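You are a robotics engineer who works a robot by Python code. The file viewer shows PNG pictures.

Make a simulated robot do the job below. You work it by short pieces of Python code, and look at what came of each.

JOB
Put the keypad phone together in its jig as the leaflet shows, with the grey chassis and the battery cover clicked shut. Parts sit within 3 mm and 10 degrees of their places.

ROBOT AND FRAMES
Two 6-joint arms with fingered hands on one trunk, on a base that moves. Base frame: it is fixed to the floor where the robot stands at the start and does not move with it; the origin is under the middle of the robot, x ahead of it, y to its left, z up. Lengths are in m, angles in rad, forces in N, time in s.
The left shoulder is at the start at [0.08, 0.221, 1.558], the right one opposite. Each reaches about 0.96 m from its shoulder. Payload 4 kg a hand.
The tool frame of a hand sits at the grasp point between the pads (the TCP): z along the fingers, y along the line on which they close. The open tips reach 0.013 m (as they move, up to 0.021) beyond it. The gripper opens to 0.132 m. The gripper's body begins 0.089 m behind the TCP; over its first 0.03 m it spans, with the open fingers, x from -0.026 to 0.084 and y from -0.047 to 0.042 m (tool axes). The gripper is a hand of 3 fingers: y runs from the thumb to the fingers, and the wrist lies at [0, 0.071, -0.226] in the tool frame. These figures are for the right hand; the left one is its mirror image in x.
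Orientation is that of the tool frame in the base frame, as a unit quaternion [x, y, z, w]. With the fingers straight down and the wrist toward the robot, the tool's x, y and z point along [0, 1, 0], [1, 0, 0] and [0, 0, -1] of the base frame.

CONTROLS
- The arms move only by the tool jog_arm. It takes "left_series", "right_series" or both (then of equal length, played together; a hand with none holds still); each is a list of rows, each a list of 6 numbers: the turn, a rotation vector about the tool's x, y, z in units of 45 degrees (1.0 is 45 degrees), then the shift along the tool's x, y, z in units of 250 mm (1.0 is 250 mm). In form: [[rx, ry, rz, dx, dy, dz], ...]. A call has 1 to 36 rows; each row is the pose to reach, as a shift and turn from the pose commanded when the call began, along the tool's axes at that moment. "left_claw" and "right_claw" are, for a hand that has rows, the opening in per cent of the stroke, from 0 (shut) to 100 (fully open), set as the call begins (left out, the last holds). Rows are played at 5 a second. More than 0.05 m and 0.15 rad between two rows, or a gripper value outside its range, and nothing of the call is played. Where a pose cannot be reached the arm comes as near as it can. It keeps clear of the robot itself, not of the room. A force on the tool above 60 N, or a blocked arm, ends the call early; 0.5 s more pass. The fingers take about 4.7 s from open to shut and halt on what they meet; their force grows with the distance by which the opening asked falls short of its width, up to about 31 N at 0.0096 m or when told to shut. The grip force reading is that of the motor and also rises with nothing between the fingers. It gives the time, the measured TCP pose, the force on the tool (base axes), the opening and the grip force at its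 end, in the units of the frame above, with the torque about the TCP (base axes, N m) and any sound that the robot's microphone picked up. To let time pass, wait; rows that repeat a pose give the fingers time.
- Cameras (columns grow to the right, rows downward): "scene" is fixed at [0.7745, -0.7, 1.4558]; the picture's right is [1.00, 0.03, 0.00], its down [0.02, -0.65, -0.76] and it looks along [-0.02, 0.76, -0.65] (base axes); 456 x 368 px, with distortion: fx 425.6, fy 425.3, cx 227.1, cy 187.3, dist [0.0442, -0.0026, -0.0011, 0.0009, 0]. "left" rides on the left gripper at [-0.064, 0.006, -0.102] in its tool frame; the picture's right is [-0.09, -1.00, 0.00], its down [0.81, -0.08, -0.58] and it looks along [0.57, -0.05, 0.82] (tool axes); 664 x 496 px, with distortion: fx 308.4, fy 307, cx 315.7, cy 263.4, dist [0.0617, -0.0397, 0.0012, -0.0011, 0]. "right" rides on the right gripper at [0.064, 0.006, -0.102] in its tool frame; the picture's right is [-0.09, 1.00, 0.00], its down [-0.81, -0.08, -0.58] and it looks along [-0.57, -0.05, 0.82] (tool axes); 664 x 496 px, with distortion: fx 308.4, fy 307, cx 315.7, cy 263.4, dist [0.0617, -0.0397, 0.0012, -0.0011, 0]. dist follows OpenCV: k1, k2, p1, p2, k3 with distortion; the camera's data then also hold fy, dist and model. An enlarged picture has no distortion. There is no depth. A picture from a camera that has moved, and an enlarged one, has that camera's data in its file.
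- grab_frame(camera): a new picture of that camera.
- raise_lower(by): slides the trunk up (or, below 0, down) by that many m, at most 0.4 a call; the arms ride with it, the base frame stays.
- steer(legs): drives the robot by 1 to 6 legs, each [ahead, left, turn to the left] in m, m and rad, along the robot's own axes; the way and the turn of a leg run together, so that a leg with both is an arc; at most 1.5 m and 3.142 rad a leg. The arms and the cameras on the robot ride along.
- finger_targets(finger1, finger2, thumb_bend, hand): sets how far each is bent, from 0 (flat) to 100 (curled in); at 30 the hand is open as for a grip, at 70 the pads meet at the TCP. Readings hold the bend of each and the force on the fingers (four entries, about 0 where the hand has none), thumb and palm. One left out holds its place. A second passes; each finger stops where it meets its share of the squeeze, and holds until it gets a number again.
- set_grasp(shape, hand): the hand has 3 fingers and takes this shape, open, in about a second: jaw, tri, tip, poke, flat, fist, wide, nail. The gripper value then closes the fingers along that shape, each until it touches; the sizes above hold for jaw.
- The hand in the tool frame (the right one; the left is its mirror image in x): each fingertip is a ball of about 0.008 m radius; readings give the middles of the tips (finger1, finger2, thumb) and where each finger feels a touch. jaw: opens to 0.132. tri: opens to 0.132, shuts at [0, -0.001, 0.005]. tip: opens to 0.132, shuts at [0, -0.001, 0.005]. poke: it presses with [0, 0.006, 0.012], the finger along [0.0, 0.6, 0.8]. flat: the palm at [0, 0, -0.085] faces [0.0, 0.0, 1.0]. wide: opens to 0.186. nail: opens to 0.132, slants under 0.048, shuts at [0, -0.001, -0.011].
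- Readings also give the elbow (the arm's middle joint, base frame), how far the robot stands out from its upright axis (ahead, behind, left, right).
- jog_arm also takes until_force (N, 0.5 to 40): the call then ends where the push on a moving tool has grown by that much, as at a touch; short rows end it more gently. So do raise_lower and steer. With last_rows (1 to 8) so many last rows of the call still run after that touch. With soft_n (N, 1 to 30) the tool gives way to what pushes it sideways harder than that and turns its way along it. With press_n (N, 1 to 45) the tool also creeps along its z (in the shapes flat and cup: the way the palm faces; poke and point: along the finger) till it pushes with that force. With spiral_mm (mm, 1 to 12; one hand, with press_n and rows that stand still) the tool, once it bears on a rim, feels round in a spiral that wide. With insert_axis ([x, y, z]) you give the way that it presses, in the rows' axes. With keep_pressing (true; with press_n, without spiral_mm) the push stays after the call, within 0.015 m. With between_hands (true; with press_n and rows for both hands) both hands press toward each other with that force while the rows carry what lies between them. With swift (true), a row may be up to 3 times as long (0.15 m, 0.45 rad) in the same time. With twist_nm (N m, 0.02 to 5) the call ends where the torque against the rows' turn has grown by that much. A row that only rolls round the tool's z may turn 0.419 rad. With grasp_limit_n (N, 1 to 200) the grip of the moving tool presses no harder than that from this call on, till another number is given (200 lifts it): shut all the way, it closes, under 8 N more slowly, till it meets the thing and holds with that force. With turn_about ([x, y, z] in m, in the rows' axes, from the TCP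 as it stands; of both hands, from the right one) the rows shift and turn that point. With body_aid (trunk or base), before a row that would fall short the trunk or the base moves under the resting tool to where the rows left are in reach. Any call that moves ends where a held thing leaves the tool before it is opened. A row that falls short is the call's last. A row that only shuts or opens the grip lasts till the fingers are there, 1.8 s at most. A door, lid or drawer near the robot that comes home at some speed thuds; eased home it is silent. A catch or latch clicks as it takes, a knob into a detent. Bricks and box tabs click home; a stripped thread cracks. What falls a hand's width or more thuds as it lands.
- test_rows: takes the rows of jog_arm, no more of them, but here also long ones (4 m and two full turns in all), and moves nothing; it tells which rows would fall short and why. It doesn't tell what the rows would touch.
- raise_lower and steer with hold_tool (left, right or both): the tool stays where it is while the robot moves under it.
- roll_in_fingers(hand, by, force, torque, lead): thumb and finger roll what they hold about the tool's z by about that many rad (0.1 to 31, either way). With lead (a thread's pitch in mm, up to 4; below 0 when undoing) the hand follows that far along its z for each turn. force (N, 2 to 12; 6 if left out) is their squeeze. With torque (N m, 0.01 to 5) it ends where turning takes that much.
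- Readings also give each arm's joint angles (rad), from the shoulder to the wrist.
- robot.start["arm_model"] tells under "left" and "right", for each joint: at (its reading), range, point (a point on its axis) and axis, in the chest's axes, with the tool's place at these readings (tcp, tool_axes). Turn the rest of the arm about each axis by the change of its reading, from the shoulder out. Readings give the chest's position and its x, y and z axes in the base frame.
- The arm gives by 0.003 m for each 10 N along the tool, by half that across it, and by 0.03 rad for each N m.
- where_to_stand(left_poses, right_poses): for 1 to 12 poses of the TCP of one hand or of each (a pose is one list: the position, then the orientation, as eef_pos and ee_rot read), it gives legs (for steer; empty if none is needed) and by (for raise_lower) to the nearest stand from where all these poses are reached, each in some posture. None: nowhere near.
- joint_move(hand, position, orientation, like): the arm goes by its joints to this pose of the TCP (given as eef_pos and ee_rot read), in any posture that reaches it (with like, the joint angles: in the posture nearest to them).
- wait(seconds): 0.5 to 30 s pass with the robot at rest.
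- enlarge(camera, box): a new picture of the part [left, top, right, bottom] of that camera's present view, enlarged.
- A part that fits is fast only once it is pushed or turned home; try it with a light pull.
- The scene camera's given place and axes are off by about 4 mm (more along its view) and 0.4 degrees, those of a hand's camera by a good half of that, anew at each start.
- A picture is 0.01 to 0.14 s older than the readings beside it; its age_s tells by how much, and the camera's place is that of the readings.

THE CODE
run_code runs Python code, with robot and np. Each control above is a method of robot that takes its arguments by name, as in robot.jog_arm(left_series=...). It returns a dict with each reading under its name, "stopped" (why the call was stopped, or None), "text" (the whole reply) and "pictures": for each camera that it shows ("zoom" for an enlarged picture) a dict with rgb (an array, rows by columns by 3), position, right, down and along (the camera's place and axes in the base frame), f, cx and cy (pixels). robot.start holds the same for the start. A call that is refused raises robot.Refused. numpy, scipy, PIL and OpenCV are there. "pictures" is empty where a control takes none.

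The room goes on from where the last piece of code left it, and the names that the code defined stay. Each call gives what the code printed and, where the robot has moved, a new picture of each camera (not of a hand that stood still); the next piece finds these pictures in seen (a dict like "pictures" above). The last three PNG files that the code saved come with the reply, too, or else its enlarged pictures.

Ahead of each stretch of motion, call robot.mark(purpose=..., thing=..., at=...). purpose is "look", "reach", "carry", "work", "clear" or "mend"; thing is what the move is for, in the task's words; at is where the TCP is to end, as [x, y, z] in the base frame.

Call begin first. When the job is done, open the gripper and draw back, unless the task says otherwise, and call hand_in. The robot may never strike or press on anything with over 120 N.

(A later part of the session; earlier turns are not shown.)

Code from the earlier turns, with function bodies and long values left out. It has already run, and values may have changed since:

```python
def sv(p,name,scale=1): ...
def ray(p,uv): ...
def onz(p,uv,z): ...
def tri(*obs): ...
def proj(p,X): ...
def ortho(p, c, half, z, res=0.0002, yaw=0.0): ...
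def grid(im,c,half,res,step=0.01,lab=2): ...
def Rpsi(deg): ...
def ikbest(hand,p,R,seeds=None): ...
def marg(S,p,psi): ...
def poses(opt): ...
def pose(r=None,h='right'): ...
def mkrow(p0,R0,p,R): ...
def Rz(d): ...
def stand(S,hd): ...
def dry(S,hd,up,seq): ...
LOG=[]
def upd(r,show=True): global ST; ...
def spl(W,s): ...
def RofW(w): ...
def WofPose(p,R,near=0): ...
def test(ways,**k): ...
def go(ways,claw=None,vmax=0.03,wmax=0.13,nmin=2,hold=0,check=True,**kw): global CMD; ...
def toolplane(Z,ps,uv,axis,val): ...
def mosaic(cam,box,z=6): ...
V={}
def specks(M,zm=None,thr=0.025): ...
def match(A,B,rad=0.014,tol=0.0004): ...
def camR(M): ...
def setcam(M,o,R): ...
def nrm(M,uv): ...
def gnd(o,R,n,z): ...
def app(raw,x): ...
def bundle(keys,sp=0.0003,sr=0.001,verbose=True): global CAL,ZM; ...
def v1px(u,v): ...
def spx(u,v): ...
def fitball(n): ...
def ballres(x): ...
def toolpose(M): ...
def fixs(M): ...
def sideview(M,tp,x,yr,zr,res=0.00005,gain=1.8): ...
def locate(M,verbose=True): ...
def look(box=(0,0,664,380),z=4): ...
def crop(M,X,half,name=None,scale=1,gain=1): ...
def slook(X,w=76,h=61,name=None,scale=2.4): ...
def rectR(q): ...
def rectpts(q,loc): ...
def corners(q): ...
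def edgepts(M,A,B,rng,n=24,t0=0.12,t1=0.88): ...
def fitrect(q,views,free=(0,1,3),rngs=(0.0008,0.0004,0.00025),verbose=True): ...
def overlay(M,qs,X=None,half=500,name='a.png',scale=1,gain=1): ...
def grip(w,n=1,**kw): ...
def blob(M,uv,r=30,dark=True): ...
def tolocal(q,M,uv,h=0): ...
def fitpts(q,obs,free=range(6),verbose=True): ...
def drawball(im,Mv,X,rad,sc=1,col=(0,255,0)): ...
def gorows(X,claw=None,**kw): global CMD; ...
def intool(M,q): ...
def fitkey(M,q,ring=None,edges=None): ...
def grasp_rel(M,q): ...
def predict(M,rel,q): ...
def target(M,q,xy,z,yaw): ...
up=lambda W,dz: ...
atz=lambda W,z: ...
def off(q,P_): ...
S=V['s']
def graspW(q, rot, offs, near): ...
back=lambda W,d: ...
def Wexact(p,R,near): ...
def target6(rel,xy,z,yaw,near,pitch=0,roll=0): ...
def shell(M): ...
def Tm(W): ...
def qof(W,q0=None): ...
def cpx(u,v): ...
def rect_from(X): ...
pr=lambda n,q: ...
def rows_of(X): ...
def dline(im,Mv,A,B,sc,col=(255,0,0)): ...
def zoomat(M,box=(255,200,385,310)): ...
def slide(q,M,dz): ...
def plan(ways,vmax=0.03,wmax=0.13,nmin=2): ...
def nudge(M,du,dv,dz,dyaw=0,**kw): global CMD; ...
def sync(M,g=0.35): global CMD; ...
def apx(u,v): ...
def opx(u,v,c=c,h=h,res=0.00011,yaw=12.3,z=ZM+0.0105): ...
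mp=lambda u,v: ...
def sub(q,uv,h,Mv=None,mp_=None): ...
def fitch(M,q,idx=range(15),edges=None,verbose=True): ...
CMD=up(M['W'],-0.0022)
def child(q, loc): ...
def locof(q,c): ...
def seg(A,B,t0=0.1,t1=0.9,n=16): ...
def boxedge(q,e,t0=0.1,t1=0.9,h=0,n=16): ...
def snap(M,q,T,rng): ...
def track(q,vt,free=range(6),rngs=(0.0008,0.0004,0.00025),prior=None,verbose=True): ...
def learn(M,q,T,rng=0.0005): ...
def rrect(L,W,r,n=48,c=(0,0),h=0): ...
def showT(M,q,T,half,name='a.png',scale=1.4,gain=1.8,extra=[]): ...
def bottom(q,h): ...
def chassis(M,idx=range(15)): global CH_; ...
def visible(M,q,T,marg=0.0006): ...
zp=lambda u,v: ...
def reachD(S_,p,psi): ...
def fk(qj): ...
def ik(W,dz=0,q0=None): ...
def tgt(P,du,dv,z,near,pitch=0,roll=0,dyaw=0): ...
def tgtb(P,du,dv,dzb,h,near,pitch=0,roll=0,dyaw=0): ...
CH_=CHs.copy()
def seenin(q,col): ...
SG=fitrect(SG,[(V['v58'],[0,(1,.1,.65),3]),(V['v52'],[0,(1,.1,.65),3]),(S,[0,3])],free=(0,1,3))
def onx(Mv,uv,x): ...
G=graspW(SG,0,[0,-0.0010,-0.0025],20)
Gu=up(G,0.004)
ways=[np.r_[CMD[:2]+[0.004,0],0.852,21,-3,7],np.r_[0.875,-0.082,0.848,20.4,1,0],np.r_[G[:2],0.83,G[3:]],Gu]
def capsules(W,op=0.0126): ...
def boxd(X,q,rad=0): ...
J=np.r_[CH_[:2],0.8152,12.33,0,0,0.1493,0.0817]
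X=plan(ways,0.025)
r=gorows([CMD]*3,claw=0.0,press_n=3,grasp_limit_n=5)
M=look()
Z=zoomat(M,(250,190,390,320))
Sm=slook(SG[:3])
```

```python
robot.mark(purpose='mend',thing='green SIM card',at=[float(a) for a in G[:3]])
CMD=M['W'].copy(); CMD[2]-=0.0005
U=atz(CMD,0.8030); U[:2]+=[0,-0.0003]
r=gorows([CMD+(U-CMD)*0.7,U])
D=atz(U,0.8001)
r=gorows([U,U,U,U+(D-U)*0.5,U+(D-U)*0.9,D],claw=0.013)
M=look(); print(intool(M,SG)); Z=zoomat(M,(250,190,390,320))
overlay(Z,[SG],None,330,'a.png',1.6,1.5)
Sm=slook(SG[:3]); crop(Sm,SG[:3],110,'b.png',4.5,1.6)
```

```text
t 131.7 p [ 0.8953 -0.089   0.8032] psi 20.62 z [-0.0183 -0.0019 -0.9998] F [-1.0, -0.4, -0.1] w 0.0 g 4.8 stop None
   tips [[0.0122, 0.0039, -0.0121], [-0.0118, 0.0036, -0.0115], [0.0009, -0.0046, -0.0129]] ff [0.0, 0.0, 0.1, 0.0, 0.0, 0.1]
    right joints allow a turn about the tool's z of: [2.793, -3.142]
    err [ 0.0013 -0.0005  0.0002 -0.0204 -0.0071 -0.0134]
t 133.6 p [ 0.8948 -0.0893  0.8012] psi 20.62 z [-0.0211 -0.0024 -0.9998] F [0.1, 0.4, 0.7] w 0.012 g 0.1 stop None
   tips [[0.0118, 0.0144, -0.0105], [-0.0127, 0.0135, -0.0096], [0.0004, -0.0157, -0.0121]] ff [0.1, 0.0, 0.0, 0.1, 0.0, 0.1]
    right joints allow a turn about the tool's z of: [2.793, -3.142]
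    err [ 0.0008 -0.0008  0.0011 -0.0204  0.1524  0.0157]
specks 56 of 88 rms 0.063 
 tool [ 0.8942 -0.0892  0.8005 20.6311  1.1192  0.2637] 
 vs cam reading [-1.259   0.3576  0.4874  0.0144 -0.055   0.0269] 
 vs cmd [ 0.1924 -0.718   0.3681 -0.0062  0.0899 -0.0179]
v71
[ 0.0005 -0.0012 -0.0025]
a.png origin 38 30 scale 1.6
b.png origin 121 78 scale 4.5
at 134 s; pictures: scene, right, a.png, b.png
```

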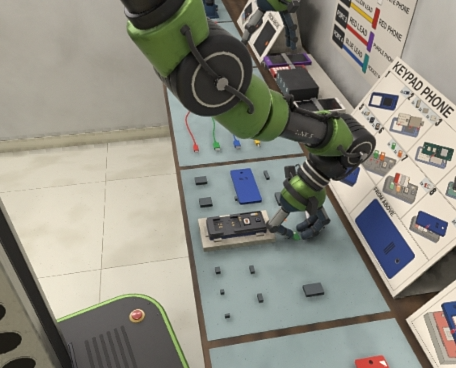

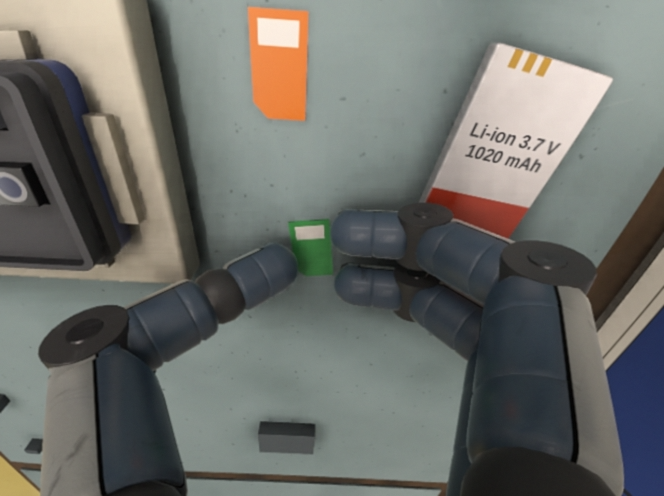

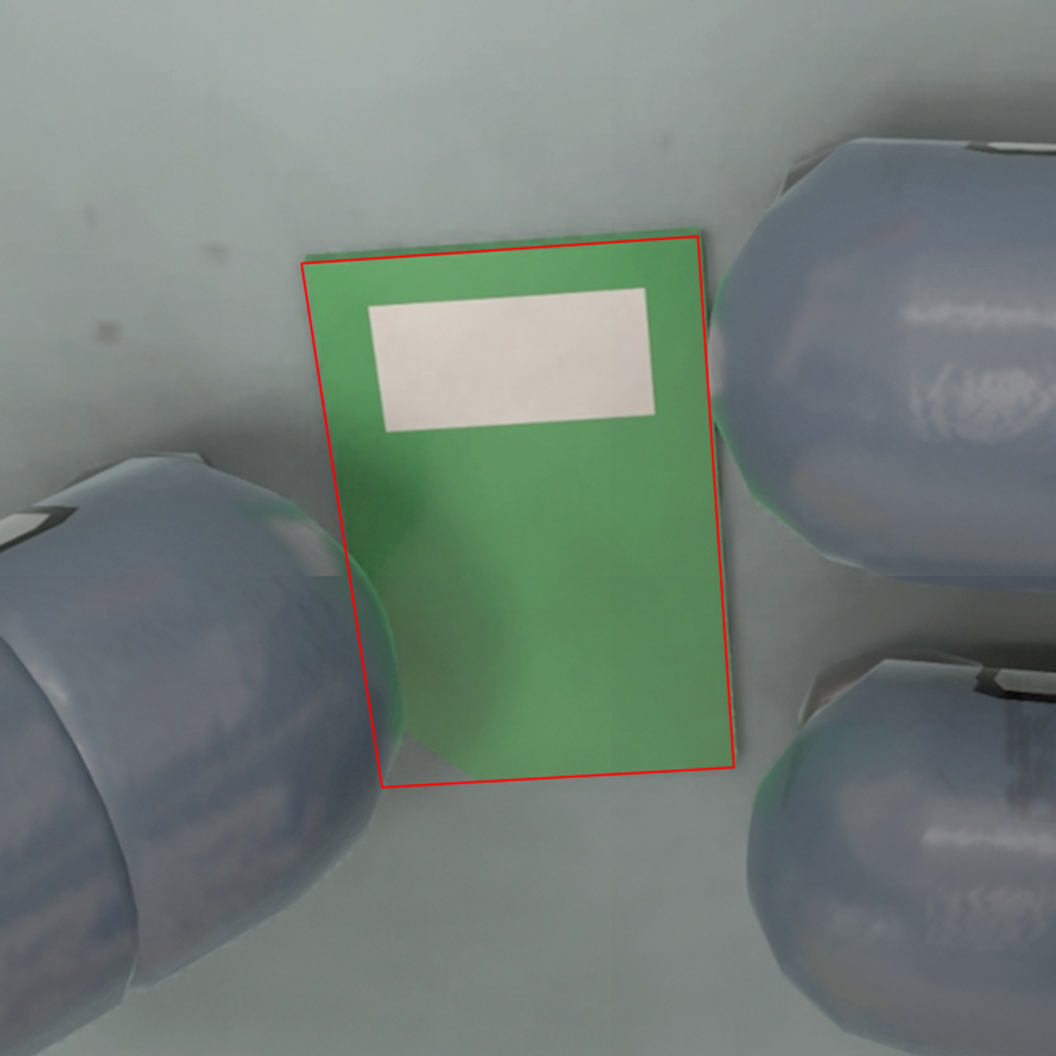

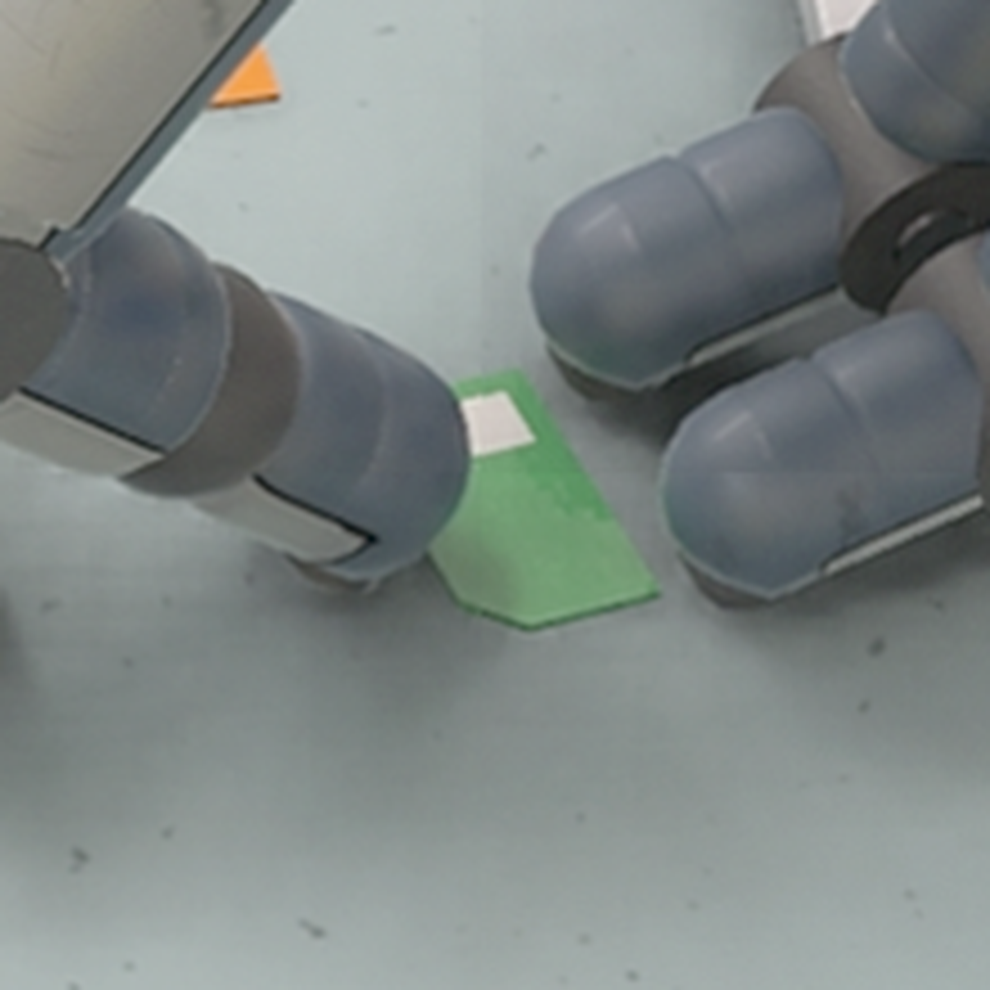

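```python
robot.mark(purpose='reach',thing='green SIM card',at=[float(a) for a in G[:3]])
r=gorows([CMD]*5,press_n=3)
M=look(); print(intool(M,SG))
Sm=slook(SG[:3]); crop(Sm,SG[:3],110,'b.png',4.5,1.6)
```

```text
t 134.8 p [ 0.896  -0.0871  0.8001] psi 20.62 z [-0.0156 -0.0014 -0.9999] F [1.6, -0.4, 3.7] w 0.0124 g 0.0 stop None
   tips [[0.0118, 0.0144, -0.0105], [-0.0127, 0.0135, -0.0096], [0.0004, -0.0157, -0.0121]] ff [0.9, 0.1, 0.1, 0.1, 2.2, 0.0]
    right_mean force: [-0.11, -0.67, 2.5] | right_touch: [[0.0111, 0.0365, -0.0074], -, [-0.0015, -0.0127, -0.0021]] | right joints allow a turn about the tool's z of: [2.793, -3.142]
    err [ 0.002   0.0014  0.     -0.0204 -0.1666 -0.0424]
specks 56 of 84 rms 0.058 
 tool [ 0.8947 -0.0884  0.7998 20.6369  0.938   0.3161] 
 vs cam reading [-0.7535 -0.2926  1.0506  0.0345 -0.0226 -0.0133] 
 vs cmd [-1.2589 -1.2637 -0.3008  0.02    0.0754  0.0768]
v72
[-0.0001 -0.002  -0.0032]
b.png origin 121 78 scale 4.5
at 135 s; pictures: scene, b.png
```

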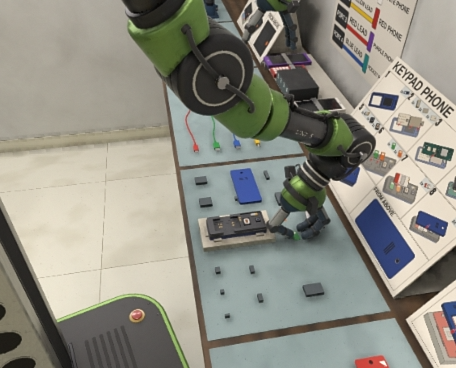

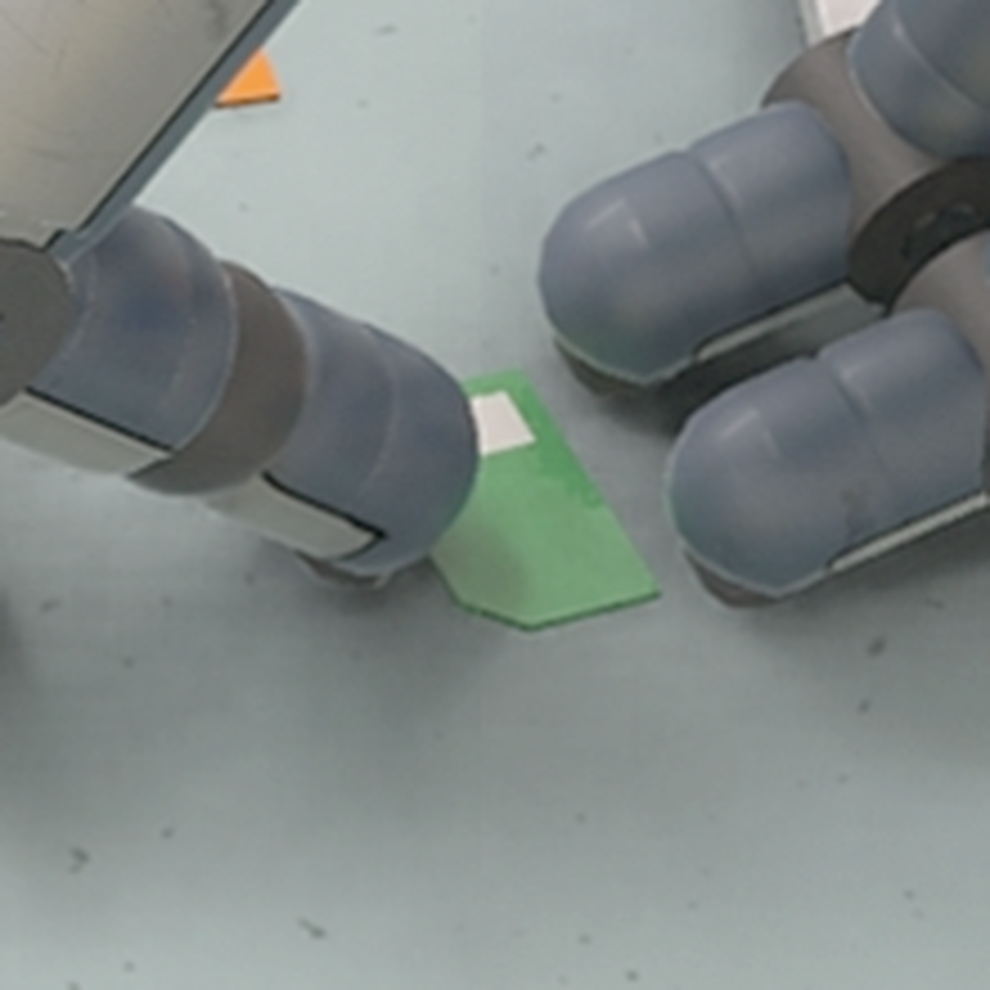

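```python
CMD=M['W'].copy()
r=gorows([CMD]*2,claw=0.0,press_n=4,grasp_limit_n=5)
M=look(); print(intool(M,SG)); Z=zoomat(M,(250,190,390,320))
overlay(Z,[SG],None,330,'a.png',1.6,1.5)
Sm=slook(SG[:3]); crop(Sm,SG[:3],110,'b.png',4.5,1.6)
```

```text
t 136.2 p [ 0.8954 -0.0886  0.799 ] psi 20.62 z [-0.0167 -0.003  -0.9999] F [0.0, -0.7, 1.9] w 0.0001 g 5.1 stop None
   tips [[0.0117, 0.0031, -0.012], [-0.0122, 0.0035, -0.0123], [-0.0003, -0.0062, -0.0125]] ff [0.1, 0.0, 0.1, 0.0, 0.1, 0.1]
    right_mean force: [-0.26, 0.47, 1.04] | right joints allow a turn about the tool's z of: [2.793, -3.142]
    err [ 0.0007 -0.0002 -0.0008 -0.02    0.0188 -0.1421]
specks 60 of 87 rms 0.062 
 tool [ 0.8948 -0.0886  0.7987 20.6376  1.0503  0.2806] 
 vs cam reading [-2.0605 -0.3387  1.7433  0.0183 -0.0674  0.0551] 
 vs cmd [-0.6431  0.023  -0.2713  0.0206  0.0935  0.1066]
v73
[ 0.0001 -0.002  -0.0042]
a.png origin 26 50 scale 1.6
b.png origin 121 78 scale 4.5
at 136 s; pictures: scene, right, a.png, b.png
```

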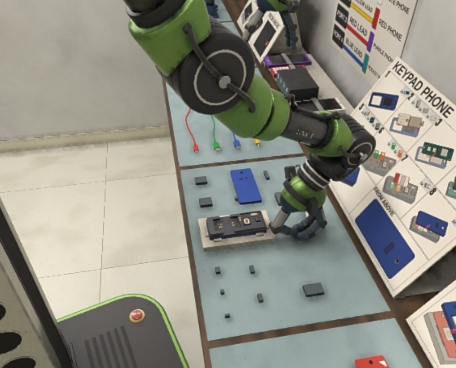

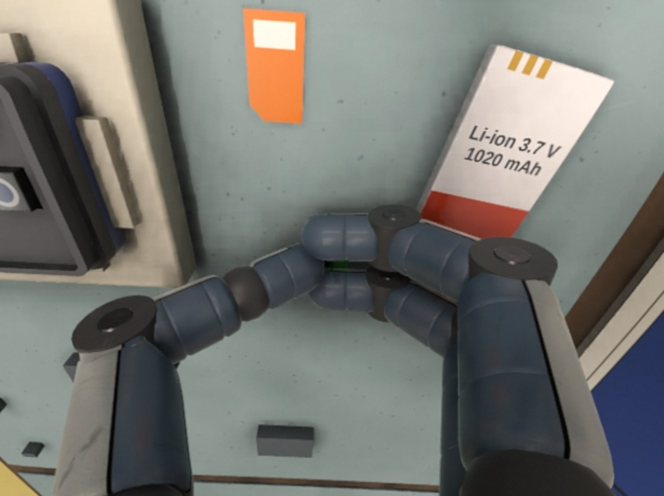

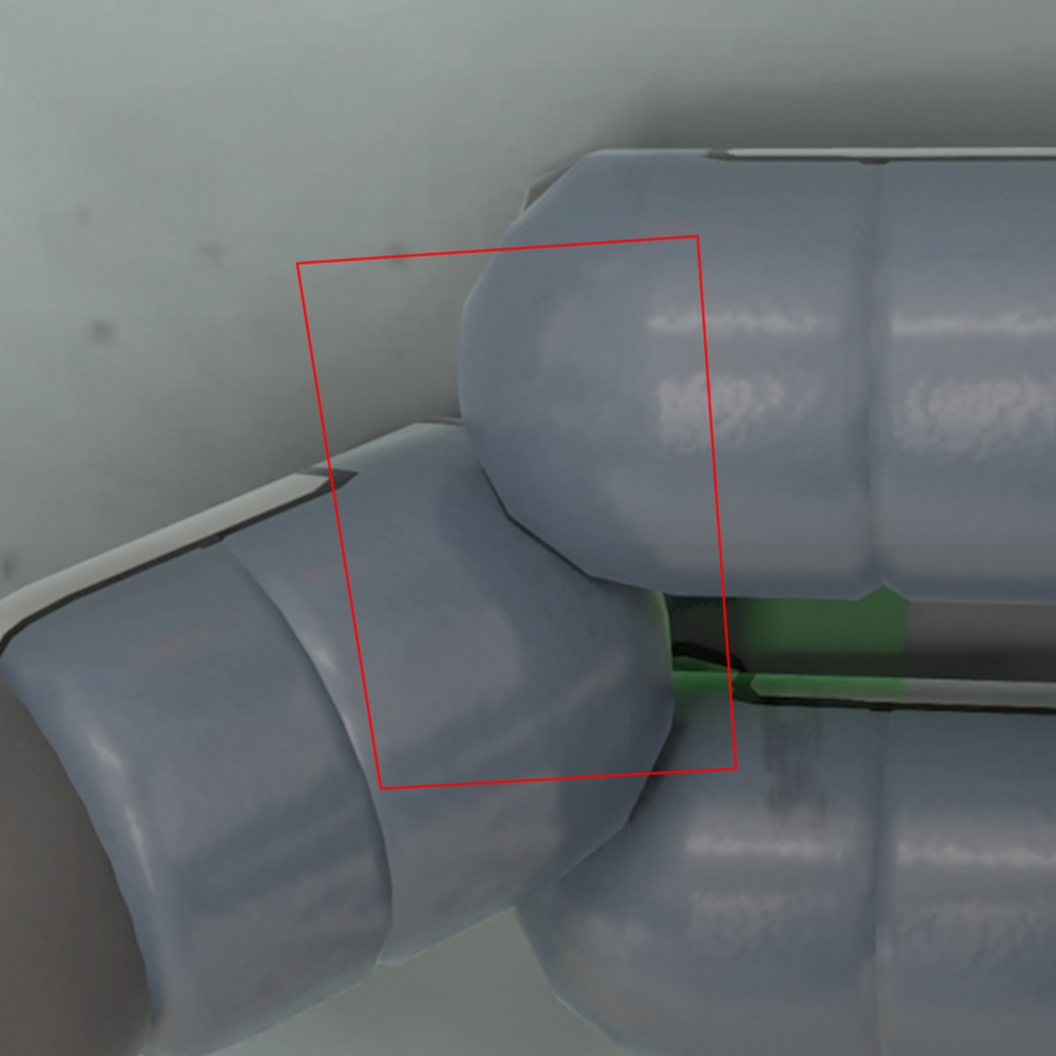

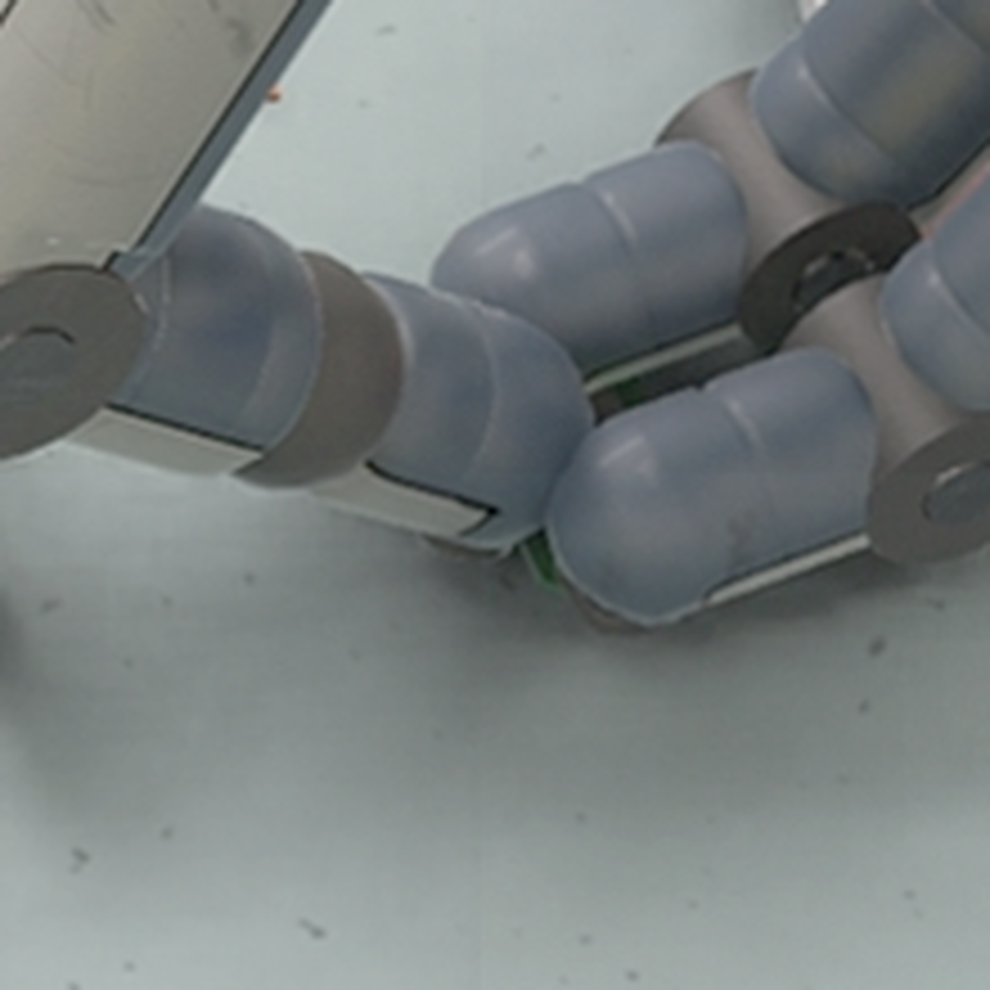

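```python
for l in LOG:
    t=l.get('right_touch')
    if t is not None: print(l['clock'],'w',l['right_gripper_width'],'touch',t,'tips',np.array(l['right_fingertips'])[:,1:].tolist(),'ff',[l['right_finger forces'][i] for i in (0,1,4)])
Z2=zoomat(M,(270,200,380,300)); sv((np.clip(Z2['rgb']/255.,0,1)**(1/2.2)*255).astype(np.uint8),'a.png',1.8)
crop(Sm,SG[:3],70,'b.png',7,2.4)
```

```text
uch [[0.0124, 0.0181, -0.0027], [-0.0101, 0.019, -0.0032], [-0.0015, -0.0231, -0.0034]] tips [[0.0245, -0.0109], [0.0239, -0.0111], [-0.0237, -0.0127]] ff [1.7, 1.5, 3.7]
20.6 w 0.0319 touch [[0.0134, 0.019, -0.0029], [-0.0098, 0.019, -0.0024], [-0.0006, -0.0225, -0.0028]] tips [[0.0245, -0.0109], [0.0239, -0.0111], [-0.0237, -0.0127]] ff [1.6, 1.6, 3.7]
21.5 w 0.0373 touch [None, None, [0.005, -0.026, -0.0021]] tips [[0.0277, -0.0104], [0.027, -0.0108], [-0.0269, -0.013]] ff [0.0, 0.1, 0.8]
27.3 w 0.0273 touch [[0.0137, 0.0162, -0.004], [-0.0122, 0.016, -0.0068], [-0.0022, -0.0198, -0.0031]] tips [[0.0208, -0.0105], [0.0199, -0.0114], [-0.0215, -0.0123]] ff [1.6, 1.3, 3.2]
32.1 w 0.0265 touch [[0.0119, 0.0155, -0.0035], [-0.0116, 0.0155, -0.0042], [-0.0014, -0.0198, -0.0029]] tips [[0.0208, -0.0105], [0.0199, -0.0114], [-0.0215, -0.0123]] ff [2.5, 1.3, 4.0]
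33.1 w 0.0265 touch [[0.0117, 0.0166, -0.0033], [-0.0118, 0.0181, -0.0037], [-0.0015, -0.0198, -0.0032]] tips [[0.0208, -0.0105], [0.0199, -0.0114], [-0.0215, -0.0123]] ff [2.5, 2.1, 3.9]
33.6 w 0.0265 touch [[0.0127, 0.016, -0.004], [-0.0115, 0.0158, -0.0047], [-0.0017, -0.021, -0.0034]] tips [[0.0208, -0.0105], [0.0199, -0.0114], [-0.0215, -0.0123]] ff [2.4, 1.4, 4.1]
34.1 w 0.0265 touch [[0.0119, 0.0156, -0.0037], [-0.0121, 0.0181, -0.004], [-0.0011, -0.0197, -0.0032]] tips [[0.0208, -0.0105], [0.0199, -0.0114], [-0.0215, -0.0123]] ff [2.5, 2.1, 4.1]
34.5 w 0.0265 touch [[0.0122, 0.0157, -0.0038], [-0.0123, 0.0152, -0.0042], [0.0007, -0.0198, -0.0019]] tips [[0.0208, -0.0105], [0.0199, -0.0114], [-0.0215, -0.0123]] ff [2.5, 1.4, 3.9]
35.2 w 0.0265 touch [[0.0117, 0.0157, -0.004], [-0.0121, 0.016, -0.0043], [0.0004, -0.0203, -0.0033]] tips [[0.0208, -0.0105], [0.0199, -0.0114], [-0.0215, -0.0123]] ff [2.5, 1.4, 4.0]
35.8 w 0.0265 touch [[0.0117, 0.0158, -0.0042], [-0.0121, 0.0171, -0.0038], [-0.0001, -0.0211, -0.0029]] tips [[0.0208, -0.0105], [0.0199, -0.0114], [-0.0215, -0.0123]] ff [2.4, 1.6, 3.9]
36.3 w 0.0265 touch [[0.0123, 0.0155, -0.0038], [-0.0125, 0.0175, -0.0034], [-0.0005, -0.0199, -0.0029]] tips [[0.0208, -0.0105], [0.0199, -0.0114], [-0.0215, -0.0123]] ff [2.4, 2.7, 4.1]
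46.4 w 0.016 touch [None, None, [-0.0001, -0.0148, -0.0019]] tips [[0.0166, -0.0103], [0.0156, -0.0109], [-0.0163, -0.0126]] ff [0.0, 0.0, 0.8]
47.5 w 0.0027 touch [None, [-0.0079, 0.0077, -0.0033], [-0.0046, -0.0082, -0.0027]] tips [[0.007, -0.0123], [0.0122, -0.0096], [-0.0115, -0.0128]] ff [0.0, 4.1, 5.5]
52.0 w 0.0013 touch [None, [-0.0082, 0.0075, -0.0014], [-0.004, -0.0082, -0.0018]] tips [[0.0058, -0.0115], [0.0122, -0.0096], [-0.0098, -0.0108]] ff [0.0, 4.0, 5.1]
52.7 w 0.0013 touch [None, [-0.0076, 0.0067, -0.0027], [-0.0051, -0.0079, -0.0013]] tips [[0.0058, -0.0115], [0.0122, -0.0096], [-0.0098, -0.0108]] ff [0.0, 4.0, 5.1]
53.3 w 0.0013 touch [None, [-0.0082, 0.0071, -0.0021], [-0.004, -0.0078, -0.0023]] tips [[0.0058, -0.0115], [0.0122, -0.0096], [-0.0098, -0.0108]] ff [0.0, 3.9, 5.1]
53.7 w 0.0013 touch [None, [-0.0076, 0.0069, -0.0017], [-0.0038, -0.0077, -0.0012]] tips [[0.0058, -0.0115], [0.0122, -0.0096], [-0.0098, -0.0108]] ff [0.0, 4.0, 5.1]
54.3 w 0.0013 touch [None, [-0.0085, 0.0071, -0.0021], [-0.0037, -0.0083, -0.0016]] tips [[0.0058, -0.0115], [0.0122, -0.0096], [-0.0098, -0.0108]] ff [0.0, 4.0, 5.2]
54.6 w 0.0013 touch [None, [-0.0078, 0.0074, -0.0026], [-0.0034, -0.0086, -0.0028]] tips [[0.0058, -0.0115], [0.0122, -0.0096], [-0.0098, -0.0108]] ff [0.1, 4.0, 5.0]
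55.1 w 0.0013 touch [None, [-0.008, 0.0066, -0.0017], [-0.0045, -0.0088, -0.0022]] tips [[0.0058, -0.0115], [0.0122, -0.0096], [-0.0098, -0.0108]] ff [0.0, 4.0, 5.1]
61.2 w 0.033 touch [[0.0077, 0.0199, -0.0034], [-0.0131, 0.0195, -0.0041], [-0.0023, -0.0239, -0.0049]] tips [[0.024, -0.0107], [0.0234, -0.0113], [-0.024, -0.0132]] ff [1.5, 2.1, 3.8]
65.4 w 0.033 touch [[0.0089, 0.0203, -0.0038], [-0.0127, 0.0201, -0.0036], [0.0029, -0.0241, -0.0029]] tips [[0.024, -0.0107], [0.0234, -0.0113], [-0.0249, -0.0129]] ff [3.7, 3.0, 5.6]
66.8 w 0.0328 touch [[0.0093, 0.0193, -0.0041], [-0.0128, 0.0198, -0.0043], [0.0024, -0.024, -0.0032]] tips [[0.024, -0.0107], [0.0234, -0.0113], [-0.024, -0.013]] ff [3.3, 3.0, 5.6]
68.0 w 0.0402 touch [None, [-0.0157, 0.0243, -0.0029], None] tips [[0.0273, -0.0104], [0.0286, -0.011], [-0.0277, -0.0129]] ff [0.1, 0.8, 0.0]
73.0 w 0.0376 touch [[0.0096, 0.0228, -0.0038], [-0.0134, 0.0227, -0.0032], [0.0014, -0.0255, -0.0034]] tips [[0.0275, -0.011], [0.0267, -0.011], [-0.0273, -0.0129]] ff [2.7, 2.5, 5.4]
77.7 w 0.0373 touch [[0.0095, 0.0226, -0.0029], [-0.0145, 0.0241, -0.003], [0.0011, -0.0258, -0.003]] tips [[0.0275, -0.011], [0.0267, -0.011], [-0.0256, -0.0134]] ff [3.4, 2.7, 6.6]
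79.2 w 0.0373 touch [[0.0097, 0.0222, -0.0028], [-0.0128, 0.0234, -0.0028], [0.0016, -0.0261, -0.0032]] tips [[0.0275, -0.011], [0.0267, -0.011], [-0.0256, -0.0134]] ff [3.7, 2.8, 6.9]
80.5 w 0.0387 touch [[0.0111, 0.0216, -0.0041], [-0.0125, 0.0228, -0.0041], [0.0008, -0.0265, -0.0035]] tips [[0.0275, -0.011], [0.0267, -0.011], [-0.0271, -0.0128]] ff [5.8, 4.0, 13.8]
81.4 w 0.0388 touch [[0.0104, 0.0218, -0.0036], [-0.0135, 0.022, -0.0036], [0.0004, -0.0267, -0.0042]] tips [[0.0275, -0.011], [0.0267, -0.011], [-0.0271, -0.0128]] ff [4.5, 3.2, 10.2]
82.5 w 0.0376 touch [[0.0099, 0.0236, -0.0034], [-0.0127, 0.0236, -0.002], [0.0011, -0.0259, -0.0028]] tips [[0.0275, -0.011], [0.0267, -0.011], [-0.0271, -0.0128]] ff [3.7, 2.6, 6.7]
83.4 w 0.0372 touch [[0.0103, 0.0231, -0.0027], [-0.0131, 0.0234, -0.0031], [0.001, -0.0262, -0.0032]] tips [[0.0275, -0.011], [0.0267, -0.011], [-0.0271, -0.0128]] ff [4.1, 2.8, 6.3]
84.3 w 0.0372 touch [[0.0104, 0.0236, -0.0025], [-0.0133, 0.0231, -0.0033], [0.0012, -0.0264, -0.0032]] tips [[0.0275, -0.011], [0.0267, -0.011], [-0.0271, -0.0128]] ff [4.0, 2.8, 7.1]
89.9 w 0.01 touch [[0.0063, 0.009, -0.0028], None, [0.0036, -0.011, -0.0027]] tips [[0.0138, -0.0101], [0.011, -0.0115], [-0.0129, -0.0123]] ff [3.0, 0.1, 3.8]
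93.9 w 0.0085 touch [[0.006, 0.0094, -0.0027], None, [0.0044, -0.0113, -0.0021]] tips [[0.0138, -0.0101], [0.011, -0.0115], [-0.0129, -0.0123]] ff [2.9, 0.0, 3.0]
95.3 w 0.0085 touch [[0.0058, 0.0092, -0.0036], None, [0.005, -0.011, -0.0025]] tips [[0.0138, -0.0101], [0.011, -0.0115], [-0.0129, -0.0123]] ff [2.9, 0.2, 2.9]
100.6 w 0.0001 touch [[0.0069, 0.0036, -0.0024], None, [0.0028, -0.0048, -0.0037]] tips [[0.0086, -0.01], [0.0066, -0.0117], [-0.0083, -0.0106]] ff [2.2, 0.0, 2.8]
102.1 w 0.0001 touch [[0.0069, 0.0041, -0.0017], None, [0.0045, -0.0057, -0.002]] tips [[0.0085, -0.0088], [0.006, -0.0115], [-0.0082, -0.0123]] ff [4.1, 0.0, 4.1]
106.1 w 0.0001 touch [[0.0068, 0.0031, -0.0031], None, [0.0051, -0.0068, -0.0008]] tips [[0.0082, -0.0099], [0.006, -0.0115], [-0.0095, -0.0108]] ff [3.9, 0.0, 4.4]
107.7 w 0.0001 touch [[0.0064, 0.0035, -0.0021], None, [0.0052, -0.0053, -0.0017]] tips [[0.0088, -0.009], [0.006, -0.0115], [-0.0077, -0.0121]] ff [4.3, 0.0, 4.5]
117.5 w 0.0032 touch [None, [-0.0072, 0.0056, -0.0034], [-0.0052, -0.0077, -0.0033]] tips [[0.0058, -0.0116], [0.0113, -0.0103], [-0.0109, -0.0122]] ff [0.1, 3.6, 3.9]
119.2 w 0.0022 touch [None, [-0.0065, 0.0062, -0.0029], [-0.0047, -0.0084, -0.0022]] tips [[0.0058, -0.0116], [0.0113, -0.0103], [-0.0109, -0.0122]] ff [0.0, 3.4, 3.7]
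122.7 w 0.001 touch [None, [-0.0069, 0.0046, -0.0031], [-0.0053, -0.0087, -0.001]] tips [[0.0058, -0.0116], [0.0099, -0.0103], [-0.0108, -0.0109]] ff [0.0, 2.8, 3.0]
124.0 w 0.0009 touch [None, [-0.0069, 0.0052, -0.0031], [-0.0049, -0.009, -0.001]] tips [[0.0058, -0.0116], [0.0099, -0.0103], [-0.0108, -0.0109]] ff [0.0, 3.6, 3.8]
125.0 w 0.001 touch [None, [-0.007, 0.0048, -0.0033], [-0.0049, -0.0092, -0.0008]] tips [[0.0058, -0.0116], [0.0099, -0.0103], [-0.0108, -0.0109]] ff [0.1, 3.4, 3.7]
134.8 w 0.0124 touch [[0.0111, 0.0365, -0.0074], None, [-0.0015, -0.0127, -0.0021]] tips [[0.0144, -0.0105], [0.0135, -0.0096], [-0.0157, -0.0121]] ff [0.9, 0.1, 2.2]
b.png origin 161 118 scale 7
at 136 s; pictures: a.png, b.png
```

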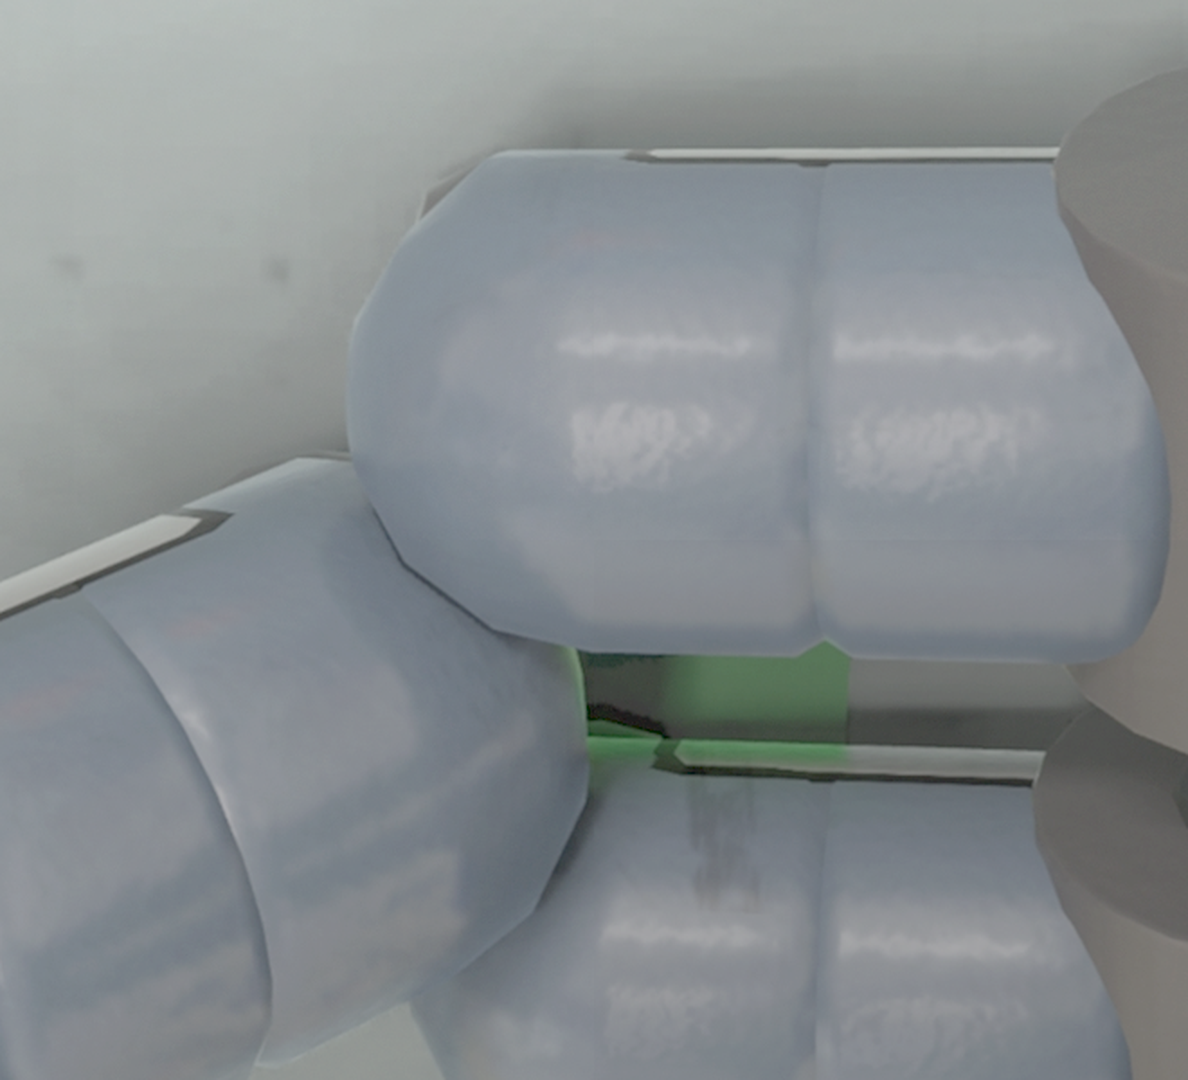

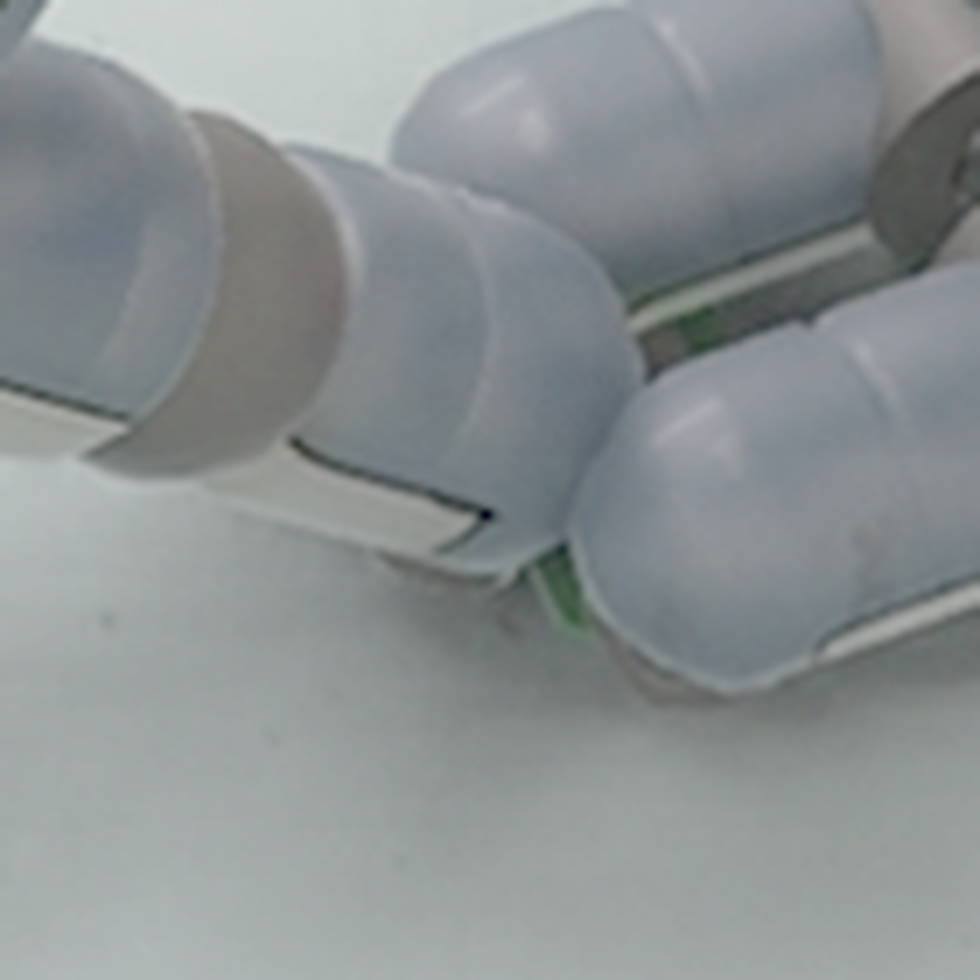

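```python
v71=V['v71']; v69=V['v69']
BA=np.array([0.940,-0.0375,0.8077,92.5,0,0,0.053,0.034])
sv(np.concatenate([ortho(S,BA[:2],0.035,0.8077,0.0001),ortho(M,BA[:2],0.035,0.8077,0.0001)],1),'a.png')
```

```text
at 136 s; pictures: a.png
```

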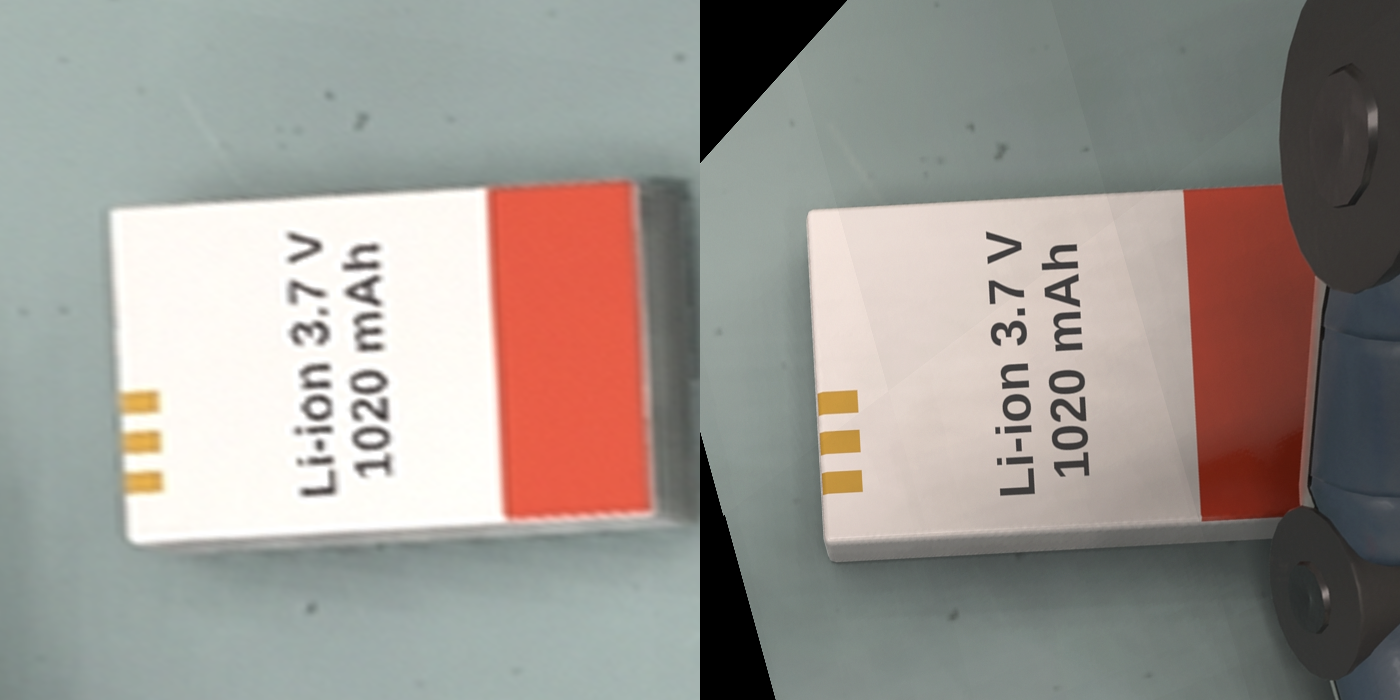

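```python
BA=np.array([0.9388,-0.0406,0.8077,93.1,0,0,0.0528,0.0338])
BA=fitrect(BA,[(S,[0,1]),(M,[0,(1,.1,.6)]),(V['v65'],[0])],free=(0,1,2,3))
def capsules(W,op=0.0126):
    d=(op-0.0126)/2*1000
    th=np.array([[0,-16.0-d,-11.9],[0,-31.5-d,-25],[0,-53.7-d*.6,-50.5]]); rt=[9.6,10.6,12]
    out=[]
    for P,rr in [(th,rt)]+[(np.array([[x,14.4+d,-10.6],[x,35.8+d,-17.1],[x,50+d*.6,-49]]),[8.0,9.6,10.5]) for x in (11.7,-11.7)]:
        for i in range(2):
            for t in np.linspace(0,1,24): out.append(np.r_[W[:3]+RofW(W)@(P[i]+(P[i+1]-P[i])*t)/1000,(rr[i]+(rr[i+1]-rr[i])*t)/1000])
    return np.array(out)
print('check',boxd(capsules(V['v72']['W'],0.0122),BA))
SG2=SG.copy(); SG2[:3]+=Rz(20)@np.array([0.0073,0,0]); SG2[3]=18
for psi in (18,12,8,4,0):
    s=''
    for dx in (0,0.002,0.003):
        Wt=graspW(SG2,psi-18,[dx,-0.001,-0.0035],20); Wt[4]=3.3
        s+=' %5.1f'%(boxd(capsules(Wt,0.0126),BA)*1000)
    x,mg,e=ik(Wt); print(psi,s,'jig %.1f'%(boxd(capsules(Wt),J)*1000),x.round(2),round(e,4))
```

```text
fit [938.82 -40.25 807.42  93.12   0.     0.    52.8   33.8 ] res px [(0, 24, 0.5), (1, 24, 0.0), (0, 24, 0.2), (1, 24, 0.0), (0, 24, 0.5)]
check -0.0010580477105330381
18   -4.1  -4.0  -3.6 jig 13.3 [-0.01  0.57  0.33  0.13 -1.64  0.14] 0.0
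12   -3.9  -2.7  -2.1 jig 13.0 [ 0.01  0.54  0.39  0.19 -1.66  0.22] 0.0
8   -2.9  -1.4  -0.6 jig 12.9 [ 0.02  0.52  0.42  0.22 -1.67  0.26] 0.0
4   -1.7   0.0   1.0 jig 12.9 [ 0.03  0.5   0.46  0.26 -1.67  0.31] 0.0
0   -0.3   1.6   2.5 jig 13.1 [ 0.04  0.48  0.49  0.3  -1.67  0.37] 0.0
at 136 s; pictures: none, as the robot has not moved
```

```python
for du in (0,-0.003,-0.006):
    s=''
    for dv in (-0.008,-0.010,-0.012,-0.014):
        q=SG2.copy(); q[:3]+=Rz(20)@np.array([du,dv,0])
        Wt=graspW(q,0,[0,-0.001,-0.0035],20); Wt[4]=3.3
        s+=' %5.1f/%4.1f'%(boxd(capsules(Wt,0.0126),BA)*1000,boxd(capsules(Wt),J)*1000)
    print(du,s)
Wt=M['W'].copy(); print(boxd(capsules(Wt,-0.009),BA)); Wt[2]-=0.0005; print(boxd(capsules(Wt,-0.009),BA))
```

```text
0   -1.2/13.9  -0.0/14.3   1.3/14.8   2.8/15.4
-0.003   -0.7/11.7   0.6/12.1   2.0/12.6   3.6/13.3
-0.006   -0.2/ 9.4   1.2/ 9.9   2.7/10.5   4.3/11.3
0.0025360116464097117
0.0022120230096128943
at 136 s; pictures: none, as the robot has not moved
```

```python
CMD=M['W'].copy(); T=CMD.copy(); T[:3]+=Rz(20)@np.array([-0.004,-0.012,0]); T[4]=2.0
robot.mark(purpose='mend',thing='green SIM card',at=[float(a) for a in T[:3]])
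C1=CMD.copy(); C1[4]=2.0
r=gorows([C1,C1]+[C1+(T-C1)*f for f in (0.15,0.45,0.75,0.95,1)],press_n=3)
M=look(); Z=zoomat(M,(250,190,390,320))
overlay(Z,[SG2],M['W'][:3],330,'a.png',1.6,1.8)
Sm=slook(SG[:3]); overlay(Sm,[SG2],M['W'][:3],110,'b.png',4.5,1.6)
```

```text
t 138.4 p [ 0.8938 -0.102   0.7994] psi 20.53 z [-0.0368 -0.011  -0.9993] F [0.3, 0.6, 3.5] w 0.0001 g 4.3 stop None
   tips [[0.0117, 0.0031, -0.012], [-0.0121, 0.0042, -0.0112], [-0.0001, -0.0048, -0.0135]] ff [2.2, 0.0, 0.0, 0.0, 4.7, 0.0]
    right_touch: [[0.0083, 0.0026, -0.008], -, [0.0003, -0.0011, -0.0069]] | right joints allow a turn about the tool's z of: [2.793, -3.142]
    err [-0.0013 -0.0008  0.0007 -0.1148  0.1952 -0.1302]
specks 65 of 93 rms 0.057 
 tool [ 0.8945 -0.1012  0.7988 20.6411  2.2277  0.0836] 
 vs cam reading [-1.5589  0.3191 -0.1121  0.0082  0.0116 -0.0303] 
 vs cmd [ 0.7175  0.8105 -0.6308  0.1183  0.0325 -0.0669]
v74
a.png origin 57 14 scale 1.6
b.png origin 127 113 scale 4.5
at 138 s; pictures: scene, right, a.png, b.png
```

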